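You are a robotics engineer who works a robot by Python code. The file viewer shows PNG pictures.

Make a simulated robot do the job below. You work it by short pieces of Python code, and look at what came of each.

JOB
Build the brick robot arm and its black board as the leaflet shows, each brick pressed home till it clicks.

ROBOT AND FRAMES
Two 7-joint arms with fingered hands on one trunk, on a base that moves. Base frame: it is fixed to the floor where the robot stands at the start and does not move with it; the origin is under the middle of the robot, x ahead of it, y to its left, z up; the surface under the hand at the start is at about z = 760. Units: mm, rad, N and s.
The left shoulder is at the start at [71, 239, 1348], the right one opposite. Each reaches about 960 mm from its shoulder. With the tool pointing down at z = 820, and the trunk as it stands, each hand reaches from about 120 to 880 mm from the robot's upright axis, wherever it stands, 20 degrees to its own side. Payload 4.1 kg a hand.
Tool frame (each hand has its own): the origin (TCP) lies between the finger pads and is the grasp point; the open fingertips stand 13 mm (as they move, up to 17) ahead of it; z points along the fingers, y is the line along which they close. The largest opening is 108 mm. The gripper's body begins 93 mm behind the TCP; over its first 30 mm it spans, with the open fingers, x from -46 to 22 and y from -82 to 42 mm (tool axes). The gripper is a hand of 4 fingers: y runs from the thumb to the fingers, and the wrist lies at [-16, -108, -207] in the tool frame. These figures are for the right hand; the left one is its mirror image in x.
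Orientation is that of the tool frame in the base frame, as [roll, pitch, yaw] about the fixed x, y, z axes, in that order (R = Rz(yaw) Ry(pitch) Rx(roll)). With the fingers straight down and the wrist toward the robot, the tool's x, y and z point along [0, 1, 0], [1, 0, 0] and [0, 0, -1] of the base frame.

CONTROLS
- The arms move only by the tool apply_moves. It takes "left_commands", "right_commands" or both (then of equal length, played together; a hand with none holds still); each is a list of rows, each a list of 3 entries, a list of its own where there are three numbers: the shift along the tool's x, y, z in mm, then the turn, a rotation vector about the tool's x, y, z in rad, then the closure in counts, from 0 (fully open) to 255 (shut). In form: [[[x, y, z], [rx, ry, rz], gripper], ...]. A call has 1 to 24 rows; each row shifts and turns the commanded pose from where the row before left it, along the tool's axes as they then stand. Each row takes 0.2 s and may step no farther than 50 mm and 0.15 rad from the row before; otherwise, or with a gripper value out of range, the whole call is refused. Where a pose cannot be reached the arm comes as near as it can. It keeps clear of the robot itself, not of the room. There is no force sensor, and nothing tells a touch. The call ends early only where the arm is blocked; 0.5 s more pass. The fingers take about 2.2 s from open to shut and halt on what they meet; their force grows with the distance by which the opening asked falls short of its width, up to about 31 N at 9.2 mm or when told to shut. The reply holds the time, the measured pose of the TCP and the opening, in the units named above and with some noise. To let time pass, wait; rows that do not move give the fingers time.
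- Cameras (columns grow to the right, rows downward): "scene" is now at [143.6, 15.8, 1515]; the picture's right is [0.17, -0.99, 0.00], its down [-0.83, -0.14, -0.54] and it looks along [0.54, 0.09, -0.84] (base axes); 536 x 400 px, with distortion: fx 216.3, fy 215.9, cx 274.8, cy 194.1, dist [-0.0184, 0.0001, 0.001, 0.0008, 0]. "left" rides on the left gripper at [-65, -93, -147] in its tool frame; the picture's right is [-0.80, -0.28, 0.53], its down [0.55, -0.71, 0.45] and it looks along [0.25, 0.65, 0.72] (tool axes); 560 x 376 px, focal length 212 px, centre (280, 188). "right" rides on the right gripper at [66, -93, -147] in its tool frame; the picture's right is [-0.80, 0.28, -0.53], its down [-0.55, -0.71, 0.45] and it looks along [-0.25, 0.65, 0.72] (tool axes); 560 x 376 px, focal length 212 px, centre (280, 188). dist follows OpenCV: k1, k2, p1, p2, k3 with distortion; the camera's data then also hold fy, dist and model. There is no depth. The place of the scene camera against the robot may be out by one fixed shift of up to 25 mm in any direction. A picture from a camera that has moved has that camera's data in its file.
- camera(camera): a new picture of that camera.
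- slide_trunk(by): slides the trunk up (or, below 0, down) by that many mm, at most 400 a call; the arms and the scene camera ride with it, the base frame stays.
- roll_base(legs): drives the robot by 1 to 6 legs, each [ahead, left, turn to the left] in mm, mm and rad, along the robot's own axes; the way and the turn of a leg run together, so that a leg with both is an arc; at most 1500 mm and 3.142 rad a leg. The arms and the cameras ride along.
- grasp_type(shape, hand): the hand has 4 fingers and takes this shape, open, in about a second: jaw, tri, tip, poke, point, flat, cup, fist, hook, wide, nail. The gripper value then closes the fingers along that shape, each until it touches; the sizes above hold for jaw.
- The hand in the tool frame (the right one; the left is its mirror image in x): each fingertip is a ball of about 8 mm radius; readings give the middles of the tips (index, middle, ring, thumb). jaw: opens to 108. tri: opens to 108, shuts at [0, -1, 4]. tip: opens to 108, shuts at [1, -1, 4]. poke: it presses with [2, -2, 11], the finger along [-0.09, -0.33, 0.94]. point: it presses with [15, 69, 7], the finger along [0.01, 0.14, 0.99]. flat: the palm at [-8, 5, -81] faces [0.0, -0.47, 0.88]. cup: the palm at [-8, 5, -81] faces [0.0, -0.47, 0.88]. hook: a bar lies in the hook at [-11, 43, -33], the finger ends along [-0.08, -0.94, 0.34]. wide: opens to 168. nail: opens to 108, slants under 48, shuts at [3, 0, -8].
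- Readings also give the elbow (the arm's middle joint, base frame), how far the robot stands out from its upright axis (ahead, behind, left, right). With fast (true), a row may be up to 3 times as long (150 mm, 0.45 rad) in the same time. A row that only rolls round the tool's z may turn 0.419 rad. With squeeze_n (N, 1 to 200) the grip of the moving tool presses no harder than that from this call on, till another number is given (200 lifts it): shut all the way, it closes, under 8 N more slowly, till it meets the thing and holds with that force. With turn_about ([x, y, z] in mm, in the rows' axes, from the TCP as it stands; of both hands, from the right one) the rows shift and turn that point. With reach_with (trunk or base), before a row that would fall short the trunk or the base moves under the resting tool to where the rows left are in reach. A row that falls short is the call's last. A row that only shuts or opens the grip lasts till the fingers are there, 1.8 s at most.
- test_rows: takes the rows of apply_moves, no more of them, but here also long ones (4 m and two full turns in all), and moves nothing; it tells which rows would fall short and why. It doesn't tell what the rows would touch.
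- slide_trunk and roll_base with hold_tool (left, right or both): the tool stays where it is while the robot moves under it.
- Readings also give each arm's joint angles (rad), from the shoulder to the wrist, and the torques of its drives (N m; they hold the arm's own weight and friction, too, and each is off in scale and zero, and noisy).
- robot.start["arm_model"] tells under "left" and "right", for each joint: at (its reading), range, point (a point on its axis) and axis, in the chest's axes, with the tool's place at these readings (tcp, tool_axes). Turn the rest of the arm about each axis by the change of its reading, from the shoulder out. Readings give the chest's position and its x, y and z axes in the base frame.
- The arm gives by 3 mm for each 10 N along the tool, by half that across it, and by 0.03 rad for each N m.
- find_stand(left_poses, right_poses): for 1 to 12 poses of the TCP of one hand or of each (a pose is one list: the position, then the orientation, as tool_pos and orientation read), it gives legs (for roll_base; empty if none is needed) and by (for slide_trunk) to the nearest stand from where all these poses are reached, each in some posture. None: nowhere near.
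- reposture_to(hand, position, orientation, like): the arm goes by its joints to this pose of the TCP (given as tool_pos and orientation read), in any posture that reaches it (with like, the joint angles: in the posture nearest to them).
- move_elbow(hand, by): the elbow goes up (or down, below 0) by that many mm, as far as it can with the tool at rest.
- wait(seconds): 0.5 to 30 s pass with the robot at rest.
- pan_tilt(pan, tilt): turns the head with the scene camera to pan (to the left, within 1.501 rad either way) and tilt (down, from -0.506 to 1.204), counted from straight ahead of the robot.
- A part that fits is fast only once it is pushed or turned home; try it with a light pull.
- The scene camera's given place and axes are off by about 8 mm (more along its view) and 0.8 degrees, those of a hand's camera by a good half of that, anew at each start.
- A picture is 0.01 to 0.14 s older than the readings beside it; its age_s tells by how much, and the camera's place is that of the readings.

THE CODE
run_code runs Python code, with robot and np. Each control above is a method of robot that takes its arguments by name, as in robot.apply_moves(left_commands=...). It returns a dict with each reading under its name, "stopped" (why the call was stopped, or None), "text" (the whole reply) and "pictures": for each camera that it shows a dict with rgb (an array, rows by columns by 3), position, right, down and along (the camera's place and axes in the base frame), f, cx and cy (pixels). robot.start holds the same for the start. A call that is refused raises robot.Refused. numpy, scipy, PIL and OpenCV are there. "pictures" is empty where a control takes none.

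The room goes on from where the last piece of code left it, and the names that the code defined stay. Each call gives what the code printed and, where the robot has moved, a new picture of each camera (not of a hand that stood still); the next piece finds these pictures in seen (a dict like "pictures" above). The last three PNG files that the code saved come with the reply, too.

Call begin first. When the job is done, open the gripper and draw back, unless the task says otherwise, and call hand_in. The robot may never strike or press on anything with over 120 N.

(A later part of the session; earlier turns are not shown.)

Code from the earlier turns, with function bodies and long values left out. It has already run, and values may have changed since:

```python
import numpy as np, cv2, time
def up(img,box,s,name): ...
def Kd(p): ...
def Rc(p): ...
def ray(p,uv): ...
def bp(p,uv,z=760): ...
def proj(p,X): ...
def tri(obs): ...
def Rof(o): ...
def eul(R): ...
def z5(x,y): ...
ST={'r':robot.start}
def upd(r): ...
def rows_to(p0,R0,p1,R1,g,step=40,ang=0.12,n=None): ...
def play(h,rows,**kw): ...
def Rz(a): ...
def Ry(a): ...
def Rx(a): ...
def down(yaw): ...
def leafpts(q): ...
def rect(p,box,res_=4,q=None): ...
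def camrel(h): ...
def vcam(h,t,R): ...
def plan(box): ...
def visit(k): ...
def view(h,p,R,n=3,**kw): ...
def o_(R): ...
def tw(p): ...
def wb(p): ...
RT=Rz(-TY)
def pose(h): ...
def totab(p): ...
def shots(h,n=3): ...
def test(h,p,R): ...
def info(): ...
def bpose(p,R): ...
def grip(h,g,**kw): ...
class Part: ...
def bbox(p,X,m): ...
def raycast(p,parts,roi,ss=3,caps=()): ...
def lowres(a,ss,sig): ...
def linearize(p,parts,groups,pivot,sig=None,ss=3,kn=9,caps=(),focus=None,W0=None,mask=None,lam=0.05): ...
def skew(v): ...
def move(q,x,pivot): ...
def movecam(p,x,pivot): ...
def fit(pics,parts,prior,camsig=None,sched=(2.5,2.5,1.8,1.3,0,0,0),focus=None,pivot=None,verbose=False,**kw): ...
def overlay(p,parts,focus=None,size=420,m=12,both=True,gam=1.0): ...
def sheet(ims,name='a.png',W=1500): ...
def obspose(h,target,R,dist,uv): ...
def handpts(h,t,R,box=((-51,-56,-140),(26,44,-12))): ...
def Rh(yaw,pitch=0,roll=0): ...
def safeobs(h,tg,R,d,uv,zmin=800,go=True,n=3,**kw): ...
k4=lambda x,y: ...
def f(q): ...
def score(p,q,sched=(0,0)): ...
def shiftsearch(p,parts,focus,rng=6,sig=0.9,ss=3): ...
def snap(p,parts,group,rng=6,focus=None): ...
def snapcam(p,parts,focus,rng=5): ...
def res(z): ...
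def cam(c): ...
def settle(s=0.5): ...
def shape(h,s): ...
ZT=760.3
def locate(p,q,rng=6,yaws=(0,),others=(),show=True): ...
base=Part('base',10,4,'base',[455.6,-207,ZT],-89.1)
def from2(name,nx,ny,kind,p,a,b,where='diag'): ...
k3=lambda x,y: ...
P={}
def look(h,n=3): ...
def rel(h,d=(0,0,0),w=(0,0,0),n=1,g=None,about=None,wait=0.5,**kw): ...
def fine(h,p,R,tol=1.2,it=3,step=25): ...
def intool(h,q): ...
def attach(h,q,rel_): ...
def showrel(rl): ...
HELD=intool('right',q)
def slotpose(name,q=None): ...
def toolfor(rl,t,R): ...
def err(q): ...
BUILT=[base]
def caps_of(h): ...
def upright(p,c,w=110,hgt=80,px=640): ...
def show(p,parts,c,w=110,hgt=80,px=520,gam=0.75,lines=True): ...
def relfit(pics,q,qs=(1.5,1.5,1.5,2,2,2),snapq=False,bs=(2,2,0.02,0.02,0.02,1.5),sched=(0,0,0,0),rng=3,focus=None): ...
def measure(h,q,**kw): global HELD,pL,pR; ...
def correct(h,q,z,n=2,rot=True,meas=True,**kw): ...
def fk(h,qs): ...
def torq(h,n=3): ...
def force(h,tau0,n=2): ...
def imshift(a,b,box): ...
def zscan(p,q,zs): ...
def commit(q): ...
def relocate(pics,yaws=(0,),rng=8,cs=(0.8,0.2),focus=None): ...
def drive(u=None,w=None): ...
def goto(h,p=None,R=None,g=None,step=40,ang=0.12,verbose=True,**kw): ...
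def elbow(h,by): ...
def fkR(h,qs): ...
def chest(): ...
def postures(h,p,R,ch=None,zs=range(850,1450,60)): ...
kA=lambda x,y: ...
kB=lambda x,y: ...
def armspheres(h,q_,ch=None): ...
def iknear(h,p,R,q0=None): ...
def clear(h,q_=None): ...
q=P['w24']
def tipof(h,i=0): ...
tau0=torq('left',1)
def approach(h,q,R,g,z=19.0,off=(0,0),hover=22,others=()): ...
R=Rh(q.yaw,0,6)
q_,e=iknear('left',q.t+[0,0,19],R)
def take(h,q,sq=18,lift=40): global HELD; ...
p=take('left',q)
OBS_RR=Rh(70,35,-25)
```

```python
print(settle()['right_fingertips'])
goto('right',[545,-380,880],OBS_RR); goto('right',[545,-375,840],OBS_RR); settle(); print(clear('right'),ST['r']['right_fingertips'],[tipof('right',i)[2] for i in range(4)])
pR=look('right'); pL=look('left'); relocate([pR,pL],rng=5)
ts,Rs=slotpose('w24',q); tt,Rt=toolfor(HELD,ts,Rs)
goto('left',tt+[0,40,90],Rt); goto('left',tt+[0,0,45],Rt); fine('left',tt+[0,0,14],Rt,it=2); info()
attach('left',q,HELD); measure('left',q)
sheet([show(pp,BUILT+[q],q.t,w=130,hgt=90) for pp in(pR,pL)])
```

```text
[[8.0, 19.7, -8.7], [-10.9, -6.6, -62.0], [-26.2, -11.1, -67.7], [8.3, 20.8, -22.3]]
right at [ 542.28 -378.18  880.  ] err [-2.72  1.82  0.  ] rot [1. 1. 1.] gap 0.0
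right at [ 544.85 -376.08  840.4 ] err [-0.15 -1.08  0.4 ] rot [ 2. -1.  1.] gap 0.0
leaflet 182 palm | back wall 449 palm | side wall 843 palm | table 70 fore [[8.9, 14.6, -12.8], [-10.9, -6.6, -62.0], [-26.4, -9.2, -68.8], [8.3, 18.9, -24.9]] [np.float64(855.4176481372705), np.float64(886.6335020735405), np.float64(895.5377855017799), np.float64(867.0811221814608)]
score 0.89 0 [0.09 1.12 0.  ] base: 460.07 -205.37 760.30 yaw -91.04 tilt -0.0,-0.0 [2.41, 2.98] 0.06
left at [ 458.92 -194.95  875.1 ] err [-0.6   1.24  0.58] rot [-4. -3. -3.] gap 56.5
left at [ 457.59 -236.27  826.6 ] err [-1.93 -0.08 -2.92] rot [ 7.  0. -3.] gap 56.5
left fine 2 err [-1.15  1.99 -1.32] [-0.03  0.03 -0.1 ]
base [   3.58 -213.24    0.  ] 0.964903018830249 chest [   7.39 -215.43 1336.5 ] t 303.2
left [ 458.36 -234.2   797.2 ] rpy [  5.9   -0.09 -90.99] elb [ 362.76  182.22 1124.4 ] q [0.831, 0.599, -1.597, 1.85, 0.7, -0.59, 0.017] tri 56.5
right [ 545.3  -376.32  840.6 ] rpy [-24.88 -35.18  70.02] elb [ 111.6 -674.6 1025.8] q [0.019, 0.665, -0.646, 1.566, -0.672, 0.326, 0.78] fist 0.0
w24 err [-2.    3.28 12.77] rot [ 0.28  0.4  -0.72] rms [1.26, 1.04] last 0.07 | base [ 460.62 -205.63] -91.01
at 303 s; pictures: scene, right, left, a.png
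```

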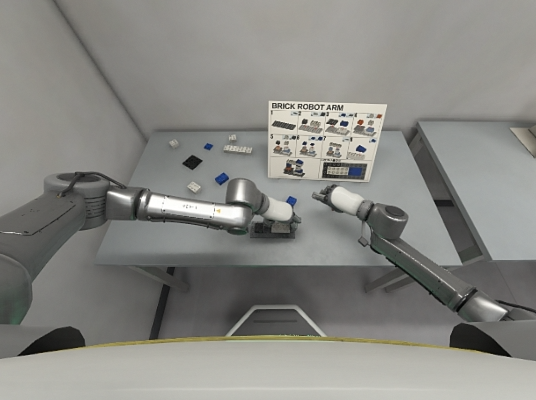

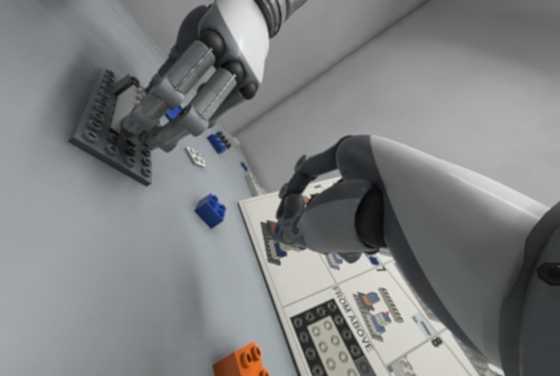

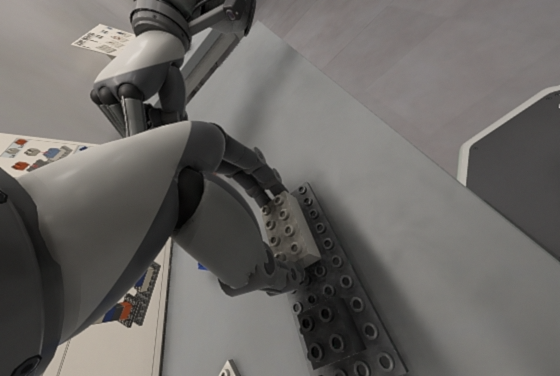

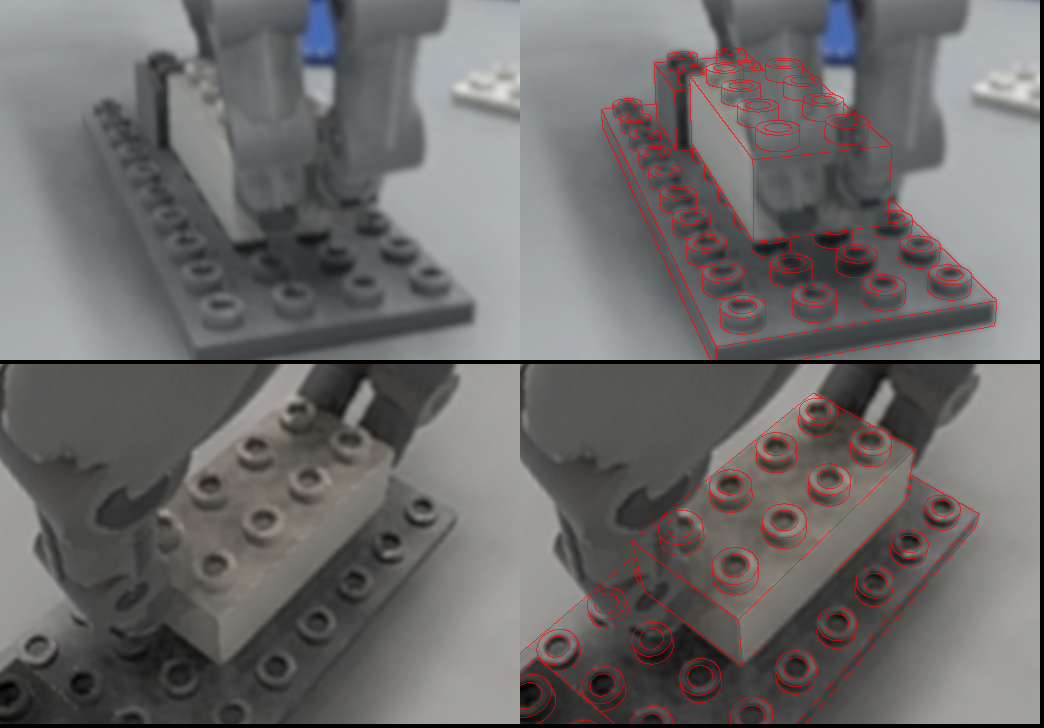

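```python
def align(h,q,z=6.0,tol=0.55,rtol=0.6,it=5,**kw):
    for i in range(it):
        e,w=err(q)
        if np.abs(e[:2]).max()<tol and np.abs(w).max()<rtol*1.0001 and abs(e[2]-z)<1.3: return True
        correct(h,q,z,rot=np.abs(w).max()>rtol*0.7,**kw)
    e,w=err(q); return np.abs(e[:2]).max()<tol
t0=time.time(); print(align('left',q,6.5),time.time()-t0)
sheet([show(pp,BUILT+[q],q.t,w=130,hgt=90) for pp in(pR,pL)])
```

```text
tcp [ 459.57 -239.54  792.1 ]
w24 err [-0.7  -0.62  6.93] rot [0.52 0.17 0.03] rms [1.3, 1.02] last 0.12 | base [ 460.97 -205.33] -90.94
tcp [ 459.37 -237.58  791.6 ]
w24 err [ 0.22 -0.43  6.05] rot [0.1  0.12 0.06] rms [1.05, 1.0] last 0.02 | base [ 460.96 -205.19] -90.97
True 32.11407256126404
at 306 s; pictures: scene, left, a.png
```

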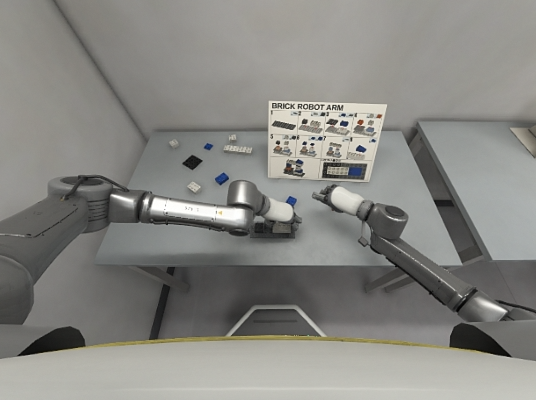

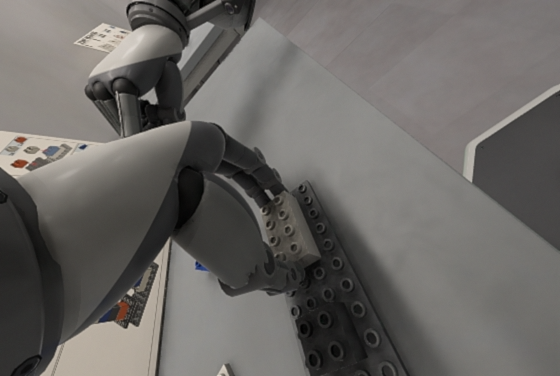

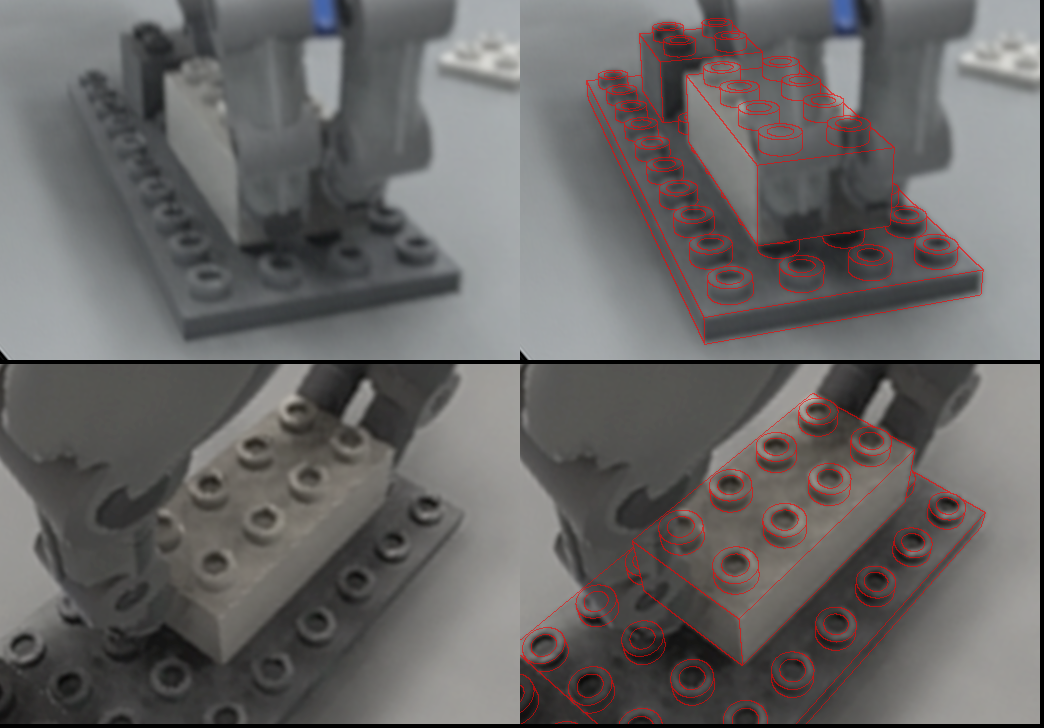

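```python
def touch(h,q,over=2.0):
    global tau0
    tau0=torq(h,2); e,w=err(q)
    rel(h,[-e[0],-e[1],-(e[2]-3.4)-over],n=3); q.t=slotpose(q.name,q)[0]+[0,0,3.5]
    print('F',force(h,tau0,1)); measure(h,q)
touch('left',q)
```

```text
F [-0.08 -0.03 -4.06]
w24 err [ 0.03 -0.09  3.74] rot [-0.01 -0.08 -0.12] rms [1.2, 1.0] last 0.01 | base [ 460.88 -205.12] -90.95
at 309 s; pictures: scene
```

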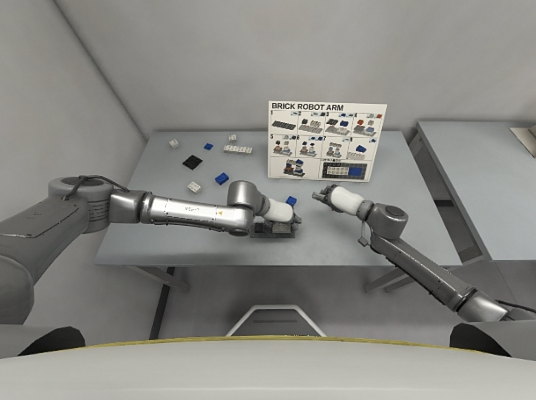

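```python
PUSH={'d':0}
def press(h,q,fmax,nmax=10,step=2.0,meas=True):
    z0=pose(h)[0][2]
    for i in range(nmax):
        rel(h,[0,0,-step],n=1); PUSH['d']+=step; F=force(h,tau0,1); r=ST['r']
        print(i,'F',F,'dz %.1f'%(pose(h)[0][2]-z0),r[h+'_finger_gap'],[r[h+'_fingertips'][k][2] for k in(0,1,3)])
        if F[2]<-fmax: break
    if meas:
        pick=None
        pp=look('left' if h=='right' else 'right'); zs=np.array([0,1,2,3,3.7]); sc_=zscan(pp,q,zs); print('zscan',sc_)
        ts,Rs=slotpose(q.name,q); q.t=ts+[0,0,zs[sc_.argmin()]]; q.R=Rs
        measure(h,q); print(showrel(HELD))
grip('left',255,squeeze_n=30)
press('left',q,24)
sheet([show(pp,BUILT+[q],q.t,w=130,hgt=90) for pp in(pR,pL)])
```

```text
0 F [ 0.04 -0.86 -9.22] dz 0.4 50.8 [4.4, 3.8, 3.3]
1 F [  0.89  -2.08 -13.77] dz -0.1 51.1 [4.2, 3.8, 3.3]
2 F [  0.69  -1.93 -15.27] dz -2.4 50.9 [4.2, 3.3, 3.3]
3 F [  2.58  -3.02 -17.45] dz -2.5 50.9 [4.2, 4.1, 3.3]
4 F [  4.18  -3.81 -20.86] dz -2.7 50.6 [4.2, 4.1, 3.3]
5 F [  2.67  -2.78 -23.27] dz -2.8 50.8 [4.2, 4.1, 3.3]
6 F [  1.72  -1.04 -25.86] dz -3.0 50.9 [4.2, 4.1, 3.3]
zscan [3.68 3.25 3.23 3.73 4.04]
w24 err [ 0.05 -0.16  0.59] rot [ 0.01  0.59 -0.15] rms [1.08, 1.0] last 0.04 | base [ 461.06 -205.35] -91.0
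in tool [-2.83 -1.87 16.76] rot [-7.18  1.26 -0.73]
at 322 s; pictures: scene, left, a.png
```

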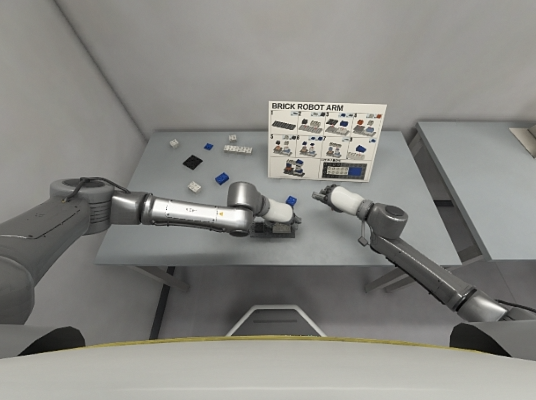

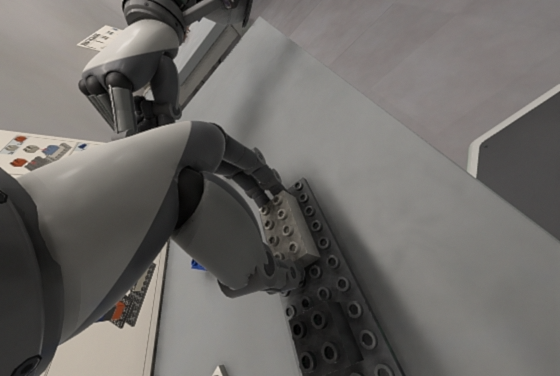

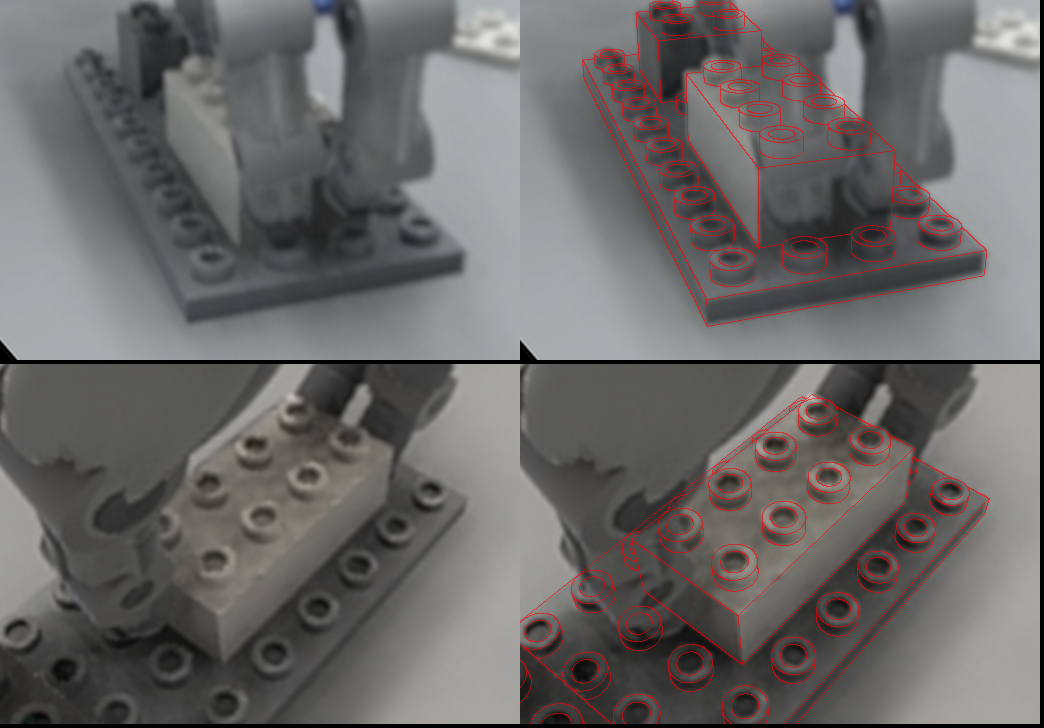

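```python
def release(h,g,up=40):
    F=force(h,tau0,1)
    for i in range(6):
        if F[2]>-2.0: break
        rel(h,[0,0,float(np.clip(-F[2]*0.33,1.0,7))],n=2); F=force(h,tau0,1); print('unload',F)
    PUSH['d']=0
    grip(h,255,squeeze_n=4); settle()
    grip(h,g); settle(); print('gap',ST['r'][h+'_finger_gap'])
    rel(h,[0,0,6],n=2,wait=0); rel(h,[0,0,up-6],n=3)
release('left',78)
measure('left',q)
sheet([show(pp,BUILT+[q],q.t,w=130,hgt=90) for pp in(pR,pL)])
```

```text
unload [  0.9    0.5  -12.96]
unload [-0.39  0.05 -5.  ]
unload [-0.01 -0.27 -0.02]
gap 74.4
w24 err [ 0.15 -0.    0.46] rot [0.29 0.31 0.05] rms [1.37, 1.5] last 0.03 | base [ 461.24 -204.91] -91.17
at 334 s; pictures: scene, left, a.png
```

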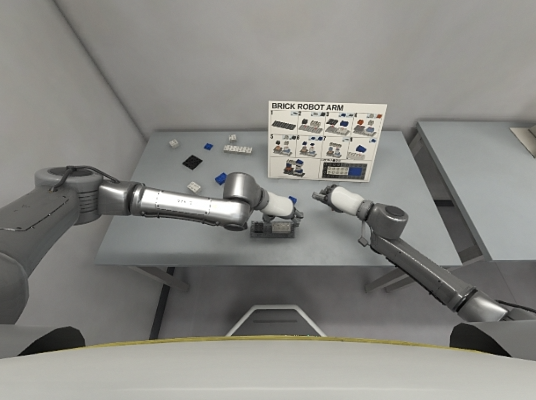

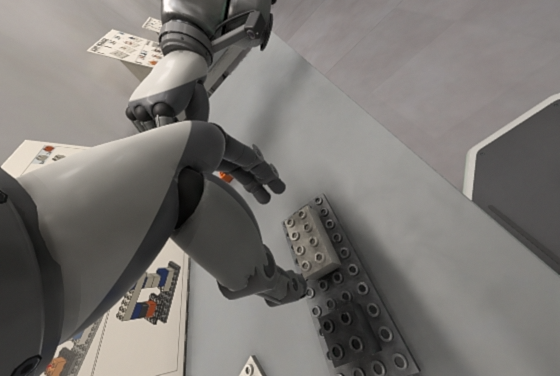

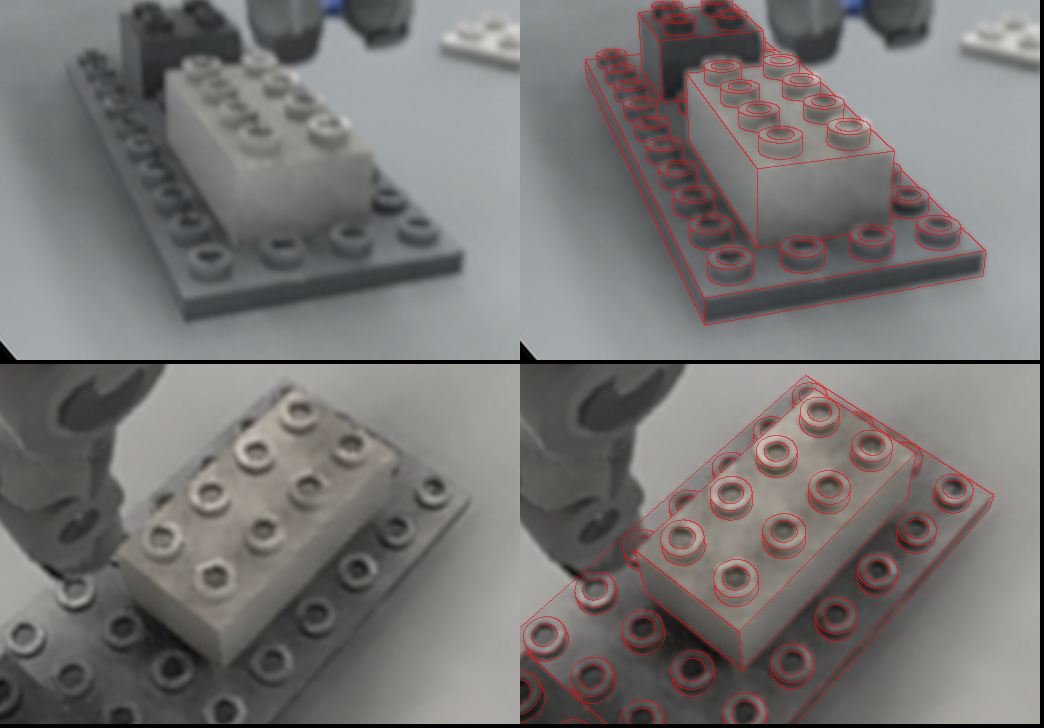

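```python
rel('left',[0,0,15],n=2)
r=shape('left','poke'); r=settle(); print(r['left_fingertips'])
tip0=np.array(r['left_fingertips'][0])
Rp=Rh(-90,0,0)
top=slotpose('w24')[0]+[0,0,19.2]
fine('left',top+[0,0,16]-Rp@tip0,Rp,it=3); print(tipof('left')-top)
pR=look('right'); pL=look('left'); sheet([show(pp,BUILT+[q],top,w=130,hgt=100,lines=False) for pp in(pR,pL)])
```

```text
[[-2.2, -0.4, 3.0], [9.9, -3.2, -51.2], [27.1, -7.3, -60.6], [-5.8, -4.0, -43.5]]
left fine 1 err [-0.92  0.28 -0.09] [-0.15 -0.11 -0.07]
[-1.81  0.18 16.21]
at 339 s; pictures: scene, left, a.png
```

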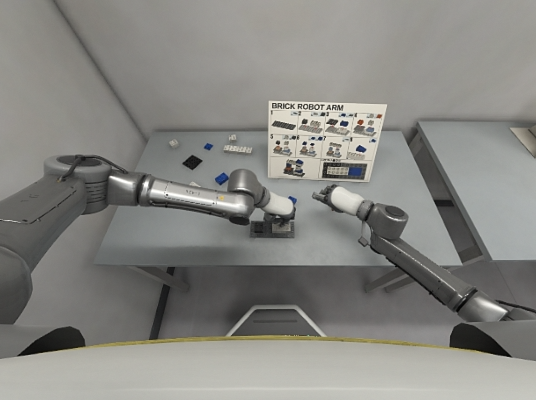

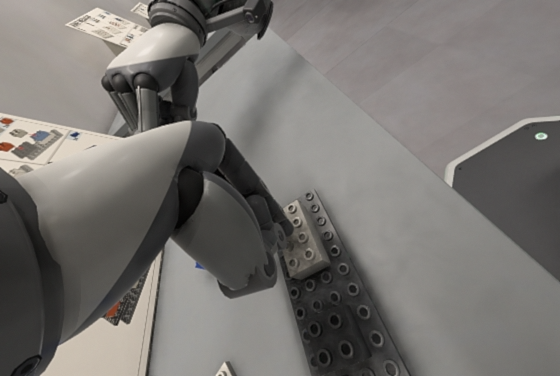

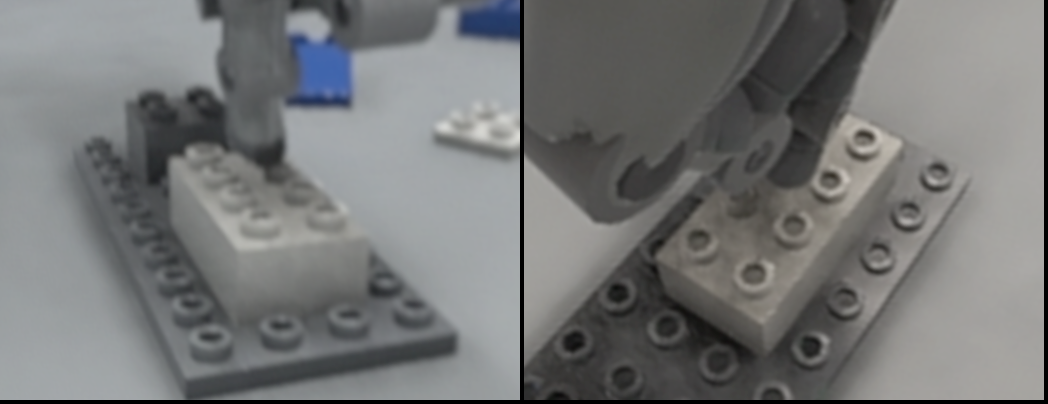

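```python
pBefore=pR
rel('left',[1.3,0,-6],n=2); tau0=torq('left',1); D=0
for i in range(9):
    rel('left',[0,0,-2.5],n=1); D+=2.5; F=force('left',tau0,1); print(F,tipof('left')-top,ST['r']['left_fingertips'][0])
    if F[2]<-30 or np.abs((tipof('left')-top)[:2]).max()>7: break
pm=look('right')
rel('left',[0,0,D+25],n=8)
measure('left',q)
sheet([show(pm,[],top,w=130,hgt=100,lines=False),show(pR,BUILT+[q],top,w=130,hgt=100,lines=False)])
```

```text
[ 0.42 -0.59 -4.7 ] [ 3.18 -0.1   8.2 ] [-2.1, -0.7, 3.6]
[  0.67  -3.14 -12.8 ] [ 0.01 -0.46  8.79] [-3.7, -1.3, 3.3]
[  1.16  -1.87 -13.09] [ 0.14 -0.39  8.19] [-3.7, -1.3, 3.3]
[  4.52  -2.37 -21.18] [ 1.47 -1.79  8.39] [-3.7, -1.3, 3.3]
[  1.3    1.04 -20.89] [ 2.79 -0.13  8.06] [-3.4, -3.7, 1.9]
[  2.62  -1.53 -25.55] [2.06 0.02 8.48] [-2.8, -3.1, 2.5]
[  4.44  -6.28 -36.66] [1.67 0.93 8.88] [-3.4, -2.7, 1.2]
w24 err [ 1.46 -2.07 -0.47] rot [-1.79  1.24  0.23] rms [4.64, 2.09] last 0.43 | base [ 461.14 -205.45] -90.93
at 356 s; pictures: scene, left, a.png
```

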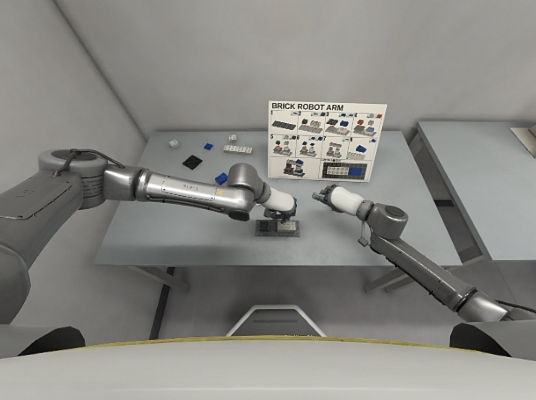

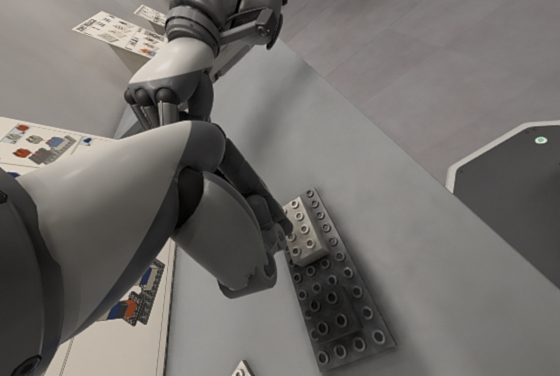

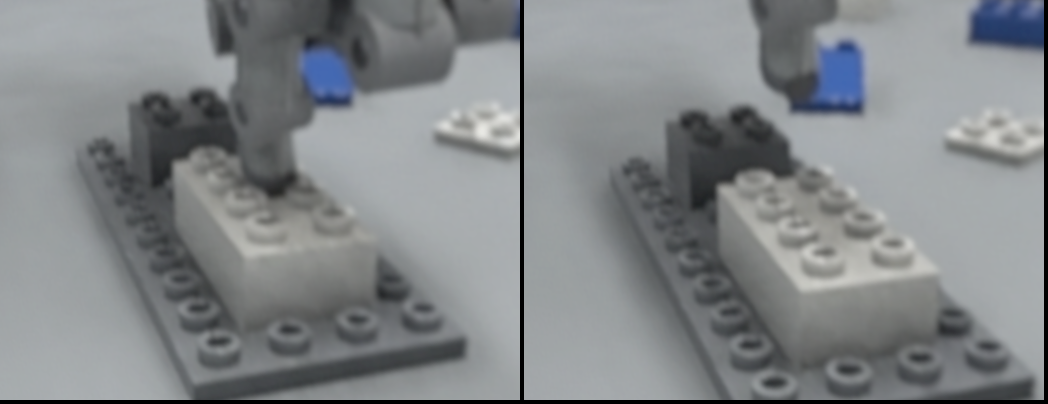

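```python
commit(q)
pR=look('right'); pL=look('left'); relocate([pL,pR],yaws=(-6,-4,-2,0,2,4,6),rng=12)
def check(name,pics=None):
    """free one built part and report its offset from its seat"""
    q=[b for b in BUILT if b.name==name][0]; c=q.copy(); c.group=name
    parts=[b.copy() for b in BUILT if b is not q]+[c]; pics=[dict(p) for p in (pics or [pR,pL])]
    o=fit(pics,parts,{name:(.3,.3,1.5,2,2,1)},camsig=(0.5,0.15),sched=(0,0,0),focus=[b.name for b in parts])
    e,w=err(c); print(name,'offset',e,'rot',w,[float(x) for x in o['rms'] if x is not None]); return e
check('w24'); check('dark1')
sheet([show(pp,BUILT,top,w=130,hgt=100) for pp in(pR,pL)])
```

```text
score 0.32 2 [-13.71  -3.11   0.  ] base: 446.82 -209.03 760.29 yaw -90.59 tilt -0.0,-0.0 [1.79, 3.0] 0.39
w24 offset [ 0.42 -0.37  0.52] rot [-1.64 -2.42 -1.19] [3.11, 1.79]
dark1 offset [ 0.02 -0.05 -2.72] rot [-0.4   0.73 -1.04] [3.45, 1.77]
at 356 s; pictures: a.png
```

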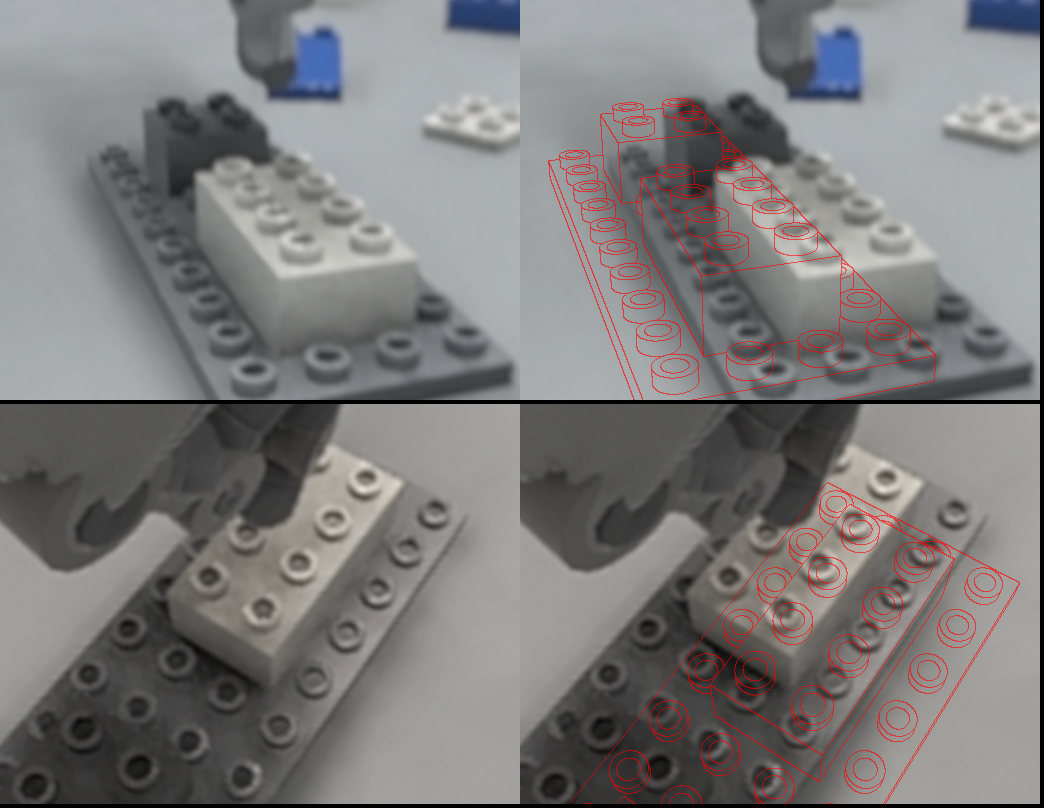

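```python
def setbase(t,yaw):
    base.t=np.array([t[0],t[1],ZT]); base.R=Rz(yaw)
    for b in BUILT[1:]: b.t,b.R=slotpose(b.name,b)
v=upright(pR,top,130,100,520)
A,B=bp(v,(277,277),ZT+25.6),bp(v,(415,259),ZT+25.6); C_=bp(v,(196,172),ZT+25.6); print(A,B,C_)
yaw=np.degrees(np.arctan2(*(A-C_)[[1,0]])); print(yaw)
setbase((A+B)/2-Rz(yaw)@[64,0,0],yaw)
pR=look('right'); pL=look('left'); relocate([pR,pL],yaws=(-2,0,2),rng=5)
check('w24'); check('dark1'); top=slotpose('w24')[0]+[0,0,19.2]
sheet([show(pp,BUILT,top,w=130,hgt=100) for pp in(pR,pL)])
```

```text
[ 449.05 -280.35  785.9 ] [ 480.41 -281.89  785.9 ] [ 451.32 -211.91  785.9 ]
-91.89395267083304
score 0.54 2 [-0.36 -5.13  0.  ] base: 467.01 -223.58 760.30 yaw -91.13 tilt -0.0,0.0 [2.03, 1.38] 0.12
w24 offset [0.05 0.02 0.32] rot [ 0.25 -0.21  0.05] [2.1, 1.37]
dark1 offset [ 0.14  0.19 -0.37] rot [ 0.42 -0.8  -0.5 ] [2.03, 1.35]
at 356 s; pictures: a.png
```

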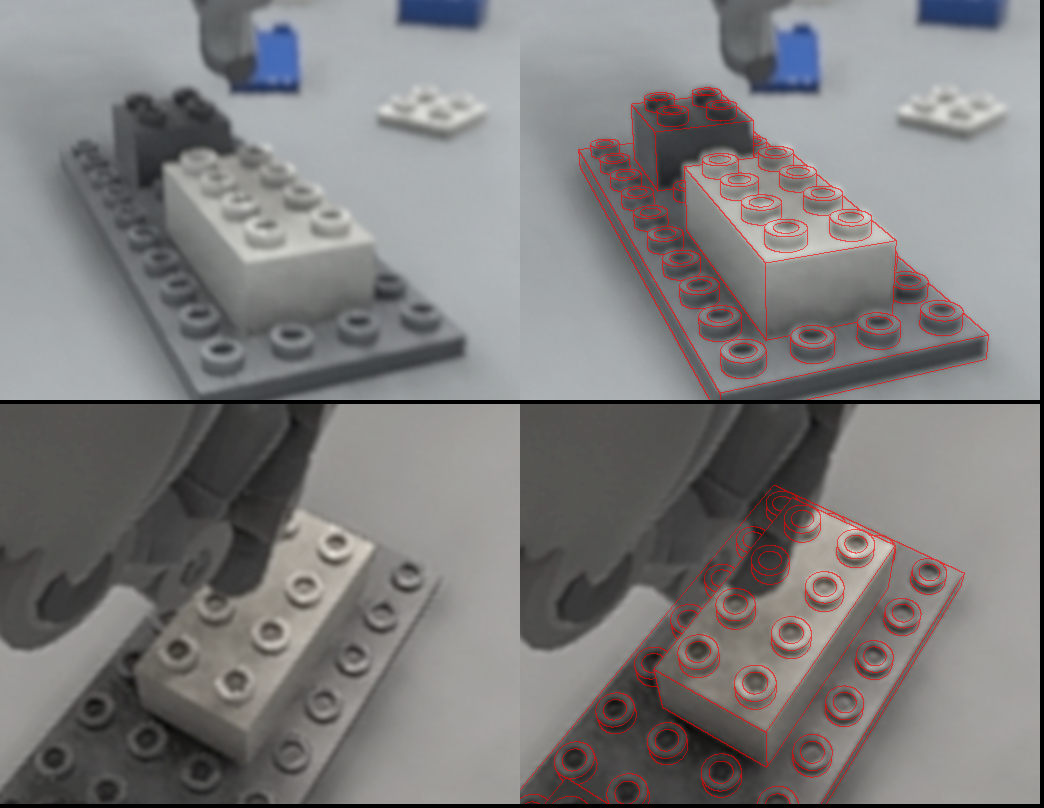

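```python
rel('left',[0,30,50],n=3,wait=0)
goto('left',[540,-80,900],down(-45)); shape('left','tri')
q=P['b23']; R=down(q.yaw+90)
goto('left',[640,0,880],down(0))
q_,e=iknear('left',q.t+[0,0,19],R); print(clear('left',q_),e,q_)
p=approach('left',q,R,130,z=18.5)
sheet([show(p,[q],q.t+[0,0,10],w=120,hgt=90)]); info()
```

```text
left at [539.68 -82.3  900.4 ] err [-0.32 -2.3   0.4 ] rot [5. 4. 0.] gap 0.0
left at [643.04  -0.75 879.7 ] err [ 3.04 -0.75 -0.3 ] rot [-7. -2. -1.] gap 104.2
leaflet 107 cam | back wall 270 palm | side wall 278 elbow | table 57 palm 0.004245213882986486 [ 0.64  0.4  -1.03  1.2   0.13 -1.36  1.77]
at grasp: leaflet 107 cam | back wall 270 palm | side wall 278 elbow | table 57 palm
left at [687.59   9.49 822.7 ] err [-0.88  0.45 -3.09] rot [ 7.  2. -6.] gap 52.6
left fine 2 err [-0.84 -0.09  1.21] [-0.07  0.15  0.07]
b23: 687.13 9.18 760.36 yaw -44.89 tilt -0.0,-0.0 score 0.83 [np.float64(1.0)] last [ 0.01 -0.01  0.01]
b23: 687.99 8.95 760.26 yaw -44.64 tilt 0.0,-0.0 | off [0.19 1.08 1.54] in tool [-0.5  -0.99 20.04] rot [ -0.24   0.33 -90.08] 52.6
base [   3.58 -213.24    0.  ] 0.964903018830249 chest [   8.15 -215.04 1336.9 ] t 373.4
left [688.18  10.03 780.3 ] rpy [-0.34 -0.26 45.44] elb [ 317.45  127.54 1054.6 ] q [0.62, 0.401, -0.991, 1.232, 0.098, -1.381, 1.758] tri 52.6
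right [ 545.61 -376.32  840.8 ] rpy [-24.79 -35.14  70.07] elb [ 109.08 -676.2  1024.6 ] q [0.019, 0.667, -0.648, 1.569, -0.674, 0.325, 0.78] fist 0.0
at 373 s; pictures: scene, left, a.png
```

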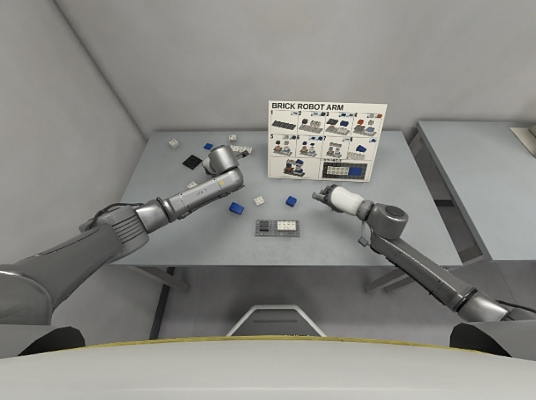

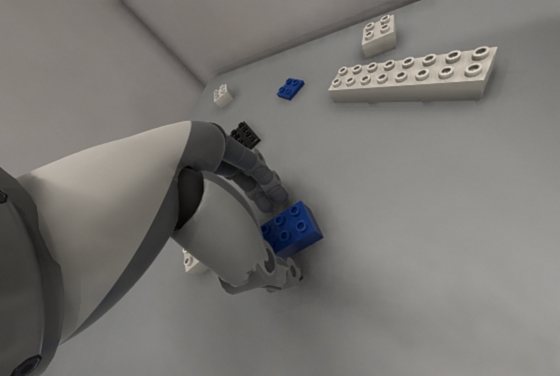

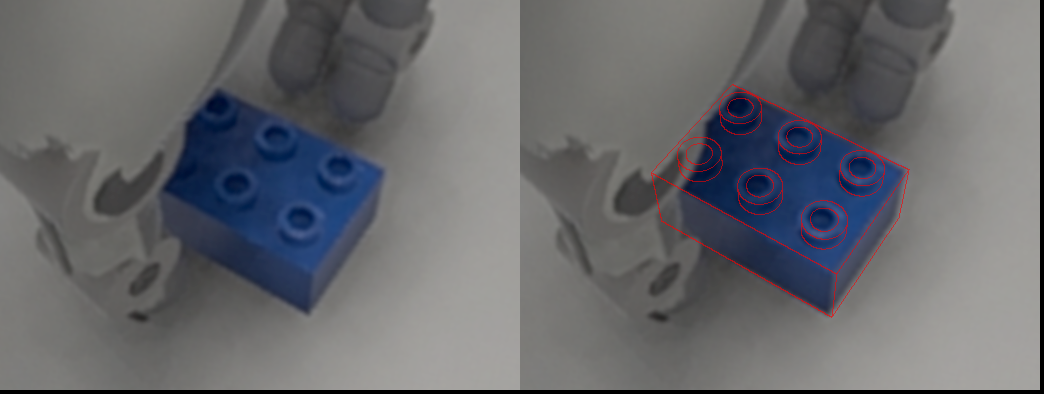

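```python
rel('left',[0,-0.8,-3.3],n=2)
p=look('left'); locate(p,q,rng=2)
p=take('left',q)
def carry(h,q,via=None,hover=14,high=70,Rs=None):
    ts,Rs0=slotpose(q.name,q); Rs=Rs0 if Rs is None else Rs
    tt,Rt=toolfor(HELD,ts,Rs); t,R=pose(h); zc=max(tt[2]+high,t[2])
    goto(h,[t[0],t[1],zc],R,verbose=False)
    if via is not None: goto(h,[via[0],via[1],zc],Rt if len(via)<3 else via[2],verbose=False)
    goto(h,[tt[0],tt[1],zc],Rt,verbose=False); goto(h,tt+[0,0,hover+20],Rt,step=20,verbose=False); fine(h,tt+[0,0,hover],Rt,it=2)
    attach(h,q,HELD); print(clear(h),'elbow',RT@ST['r'][h+'_elbow'])
goto('right',[552,-395,855],OBS_RR)
carry('left',q,Rs=base.R)
measure('left',q)
sheet([show(pp,BUILT+[q],q.t,w=130,hgt=90) for pp in(pR,pL)])
```

```text
b23: 687.96 8.71 760.27 yaw -44.77 tilt 0.0,-0.0 score 0.66 [np.float64(1.0)] last [ 0.    0.01 -0.01]
gap 25.9 [[-9.5, 18.8, 3.5], [9.0, 19.1, 4.3], [26.7, -6.4, -68.3], [1.1, -23.3, 2.1]]
gap 24.8
(array([-1.93, -0.32,  0.  ]), np.float64(0.8036052508968267))
b23: 683.80 8.22 799.42 yaw -44.56 tilt -0.2,-0.0 [np.float64(1.0)] in tool [ 0.75 -1.94 16.76] rot [ -0.37   0.23 -90.  ]
right at [ 550.36 -393.43  854.2 ] err [-1.64  1.57 -0.8 ] rot [ 2. -1. -0.] gap 0.0
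left fine 2 err [-1.47  2.29 -1.08] [ 0.18  0.04 -0.01]
leaflet 208 palm | back wall 481 palm | side wall 320 elbow | table 96 palm elbow [ 278.33   86.11 1017.8 ]
b23 err [-0.75  1.12 13.01] rot [ 0.81  0.68 -0.46] rms [1.83, 1.62] last 0.06 | base [ 466.94 -223.49] -91.17
at 387 s; pictures: scene, right, left, a.png
```

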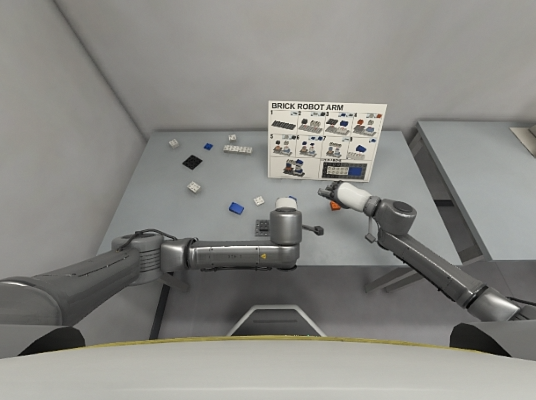

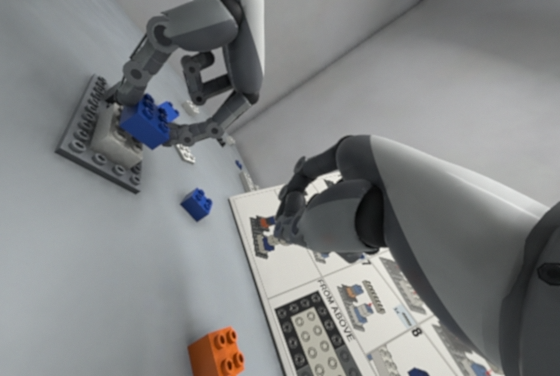

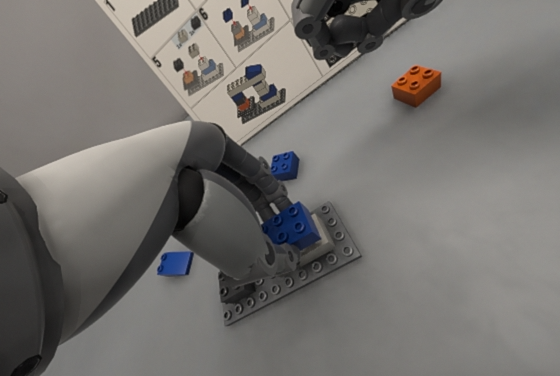

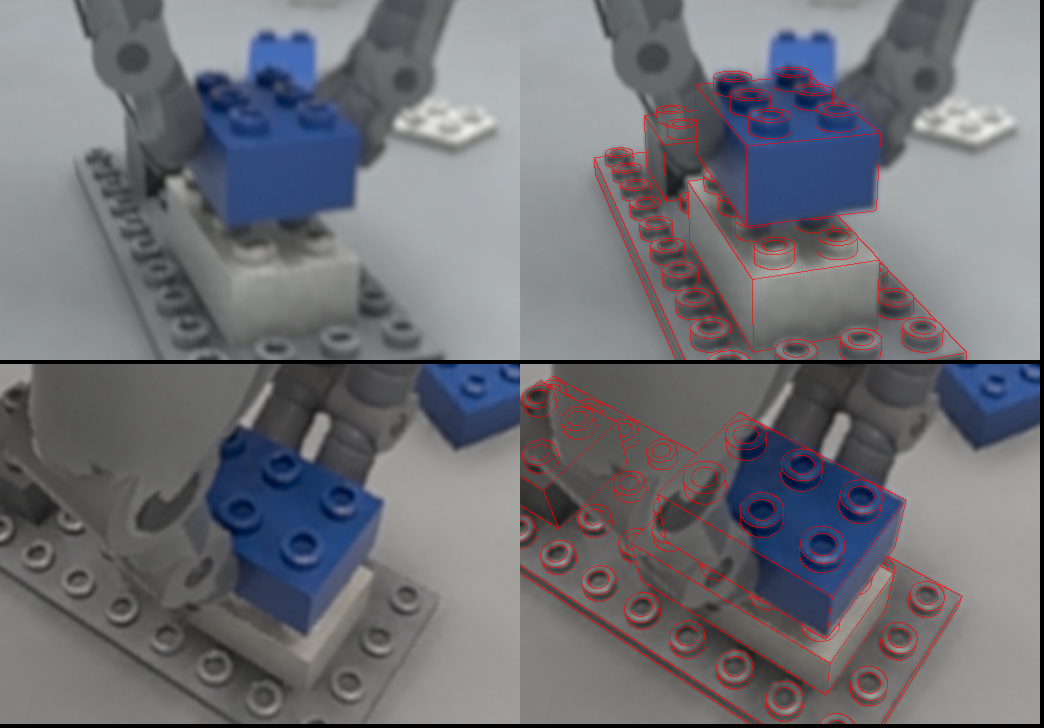

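```python
ok=align('left',q,6.5); print(ok)
if ok: touch('left',q)
```

```text
tcp [ 467.55 -261.27  810.3 ]
b23 err [-0.41  2.24  6.97] rot [0.55 0.28 0.7 ] rms [1.54, 1.96] last 0.65 | base [ 467.33 -224.19] -91.19
tcp [ 468.66 -262.05  808.  ]
b23 err [-0.12  0.26  5.97] rot [-0.23 -0.4  -0.3 ] rms [1.55, 1.66] last 0.03 | base [ 467.84 -224.41] -91.14
True
F [-0.7  -0.67 -3.83]
b23 err [-0.07  0.27  3.29] rot [-0.05 -0.16 -0.15] rms [1.58, 1.84] last 0.02 | base [ 468.06 -224.89] -91.65
at 393 s; pictures: scene, left
```

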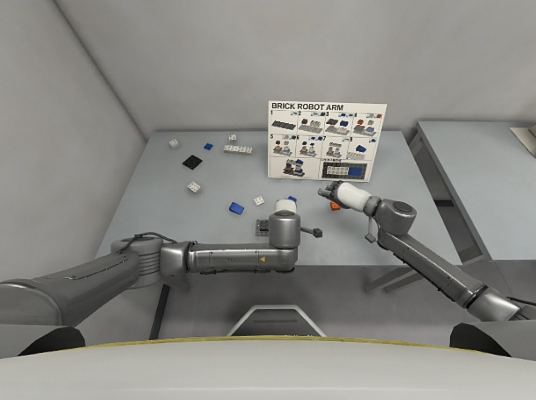

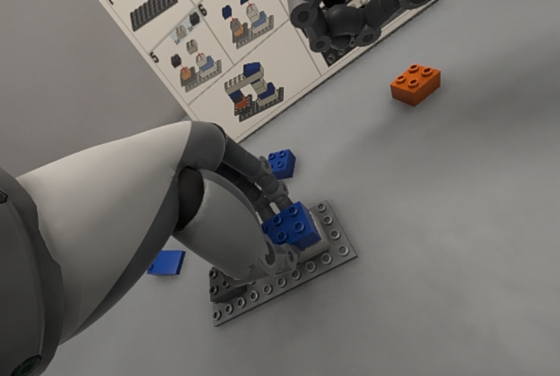

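```python
grip('left',255,squeeze_n=30)
press('left',q,26,nmax=11)
sheet([show(pp,BUILT+[q],q.t,w=130,hgt=90) for pp in(pR,pL)])
```

```text
0 F [-1.56 -0.32 -8.61] dz 0.5 21.2 [3.6, 4.7, 3.3]
1 F [  2.85  -2.16 -11.96] dz 0.1 21.2 [3.6, 4.2, 3.3]
2 F [ 0.03 -1.48 -9.97] dz -2.6 21.3 [3.7, 4.2, 3.3]
3 F [  2.02  -1.16 -13.  ] dz -2.1 21.1 [4.1, 4.2, 3.3]
4 F [  3.57  -1.33 -16.48] dz -2.3 21.1 [4.1, 4.2, 3.3]
5 F [  1.67  -1.28 -20.18] dz -3.2 20.8 [4.4, 3.6, 3.3]
6 F [  1.77  -2.29 -24.59] dz -3.5 21.3 [4.4, 3.6, 3.3]
7 F [ -0.09  -2.63 -28.42] dz -3.9 21.6 [4.4, 3.6, 3.3]
zscan [ 3.6   4.24  7.86 10.92 11.5 ]
b23 err [0.04 0.16 0.2 ] rot [-0.33  0.25  0.2 ] rms [1.4, 1.57] last 0.04 | base [ 467.84 -225.67] -92.2
in tool [-0.96 -2.91 15.17] rot [ -1.97   1.43 -90.79]
at 408 s; pictures: scene, left, a.png
```

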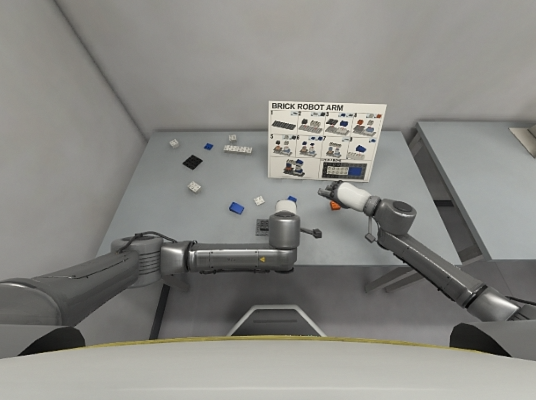

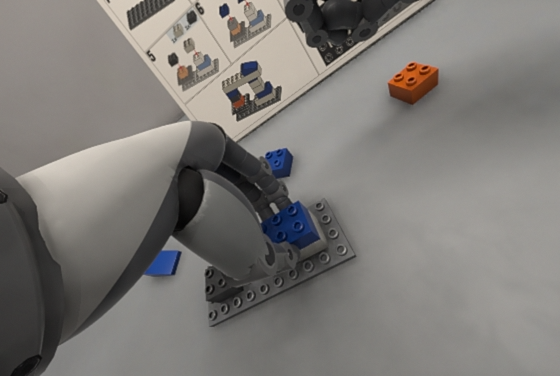

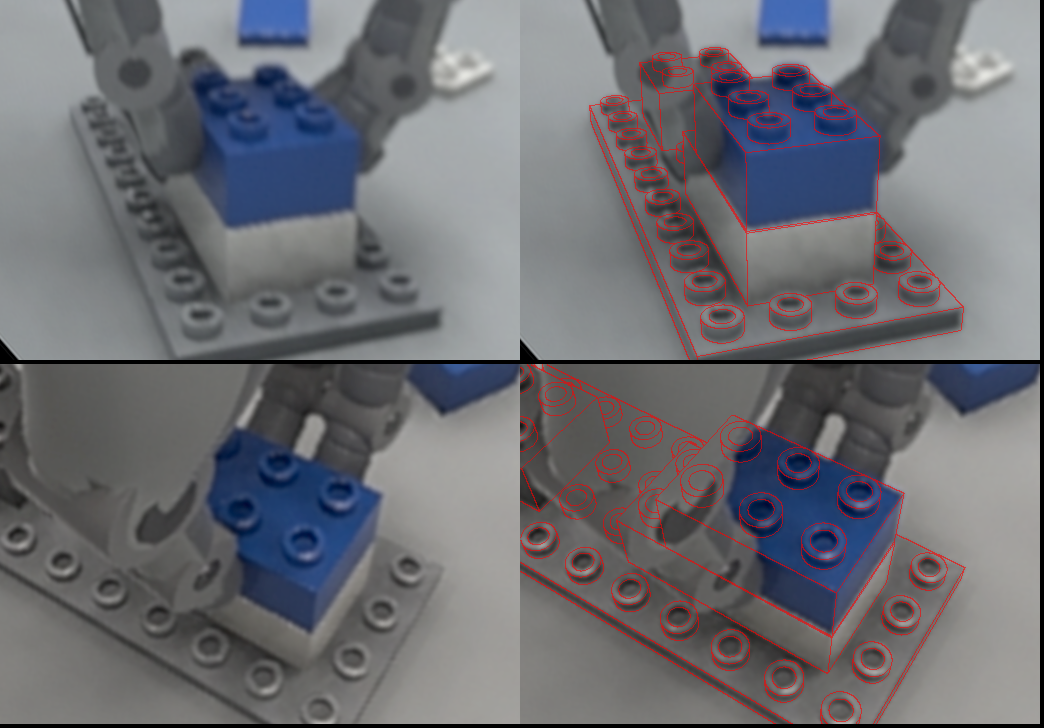

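```python
release('left',150)
commit(q); pR=look('right'); pL=look('left'); relocate([pR,pL],yaws=(-2,0,2),rng=6); check('b23')
ims=[show(pR,BUILT,q.t,w=130,hgt=90)]
goto('left',[480,-150,900],down(0)); goto('left',[700,200,880],down(0),g=30); settle(); info()
p=look('left'); up(p['rgb'],(250,20,560,330),3,'b.png'); sheet(ims)
```

```text
unload [  0.37  -0.58 -13.29]
unload [-1.06 -1.48 -6.41]
unload [-0.74  0.21 -1.42]
gap 43.3
score 0.76 0 [-2.33  1.01  0.  ] base: 466.45 -224.38 760.30 yaw -92.40 tilt 0.0,0.0 [1.57, 2.17] 0.03
b23 offset [ 0.23  0.31 -1.49] rot [-0.02  0.06  0.12] [2.2, 2.45]
left at [ 479.03 -148.92  900.6 ] err [-0.97  1.08  0.6 ] rot [-4.  3.  3.] gap 43.3
left at [702.86 200.52 881.3 ] err [2.86 0.52 1.3 ] rot [ 3. -2. -2.] gap 95.3
base [   3.58 -213.24    0.  ] 0.964903018830249 chest [   8.28 -211.4  1337.8 ] t 425.2
left [702.92 201.02 880.9 ] rpy [ 0.17 -0.09 -0.11] elb [ 283.13  316.71 1195.4 ] q [0.682, 1.033, -1.098, 1.501, 0.649, -0.691, 0.937] tri 95.3
right [ 549.92 -393.18  855.  ] rpy [-24.96 -35.    70.07] elb [ 115.55 -687.35 1035.6 ] q [0.026, 0.71, -0.635, 1.583, -0.656, 0.339, 0.803] fist 0.0
at 425 s; pictures: scene, left, b.png, a.png
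```

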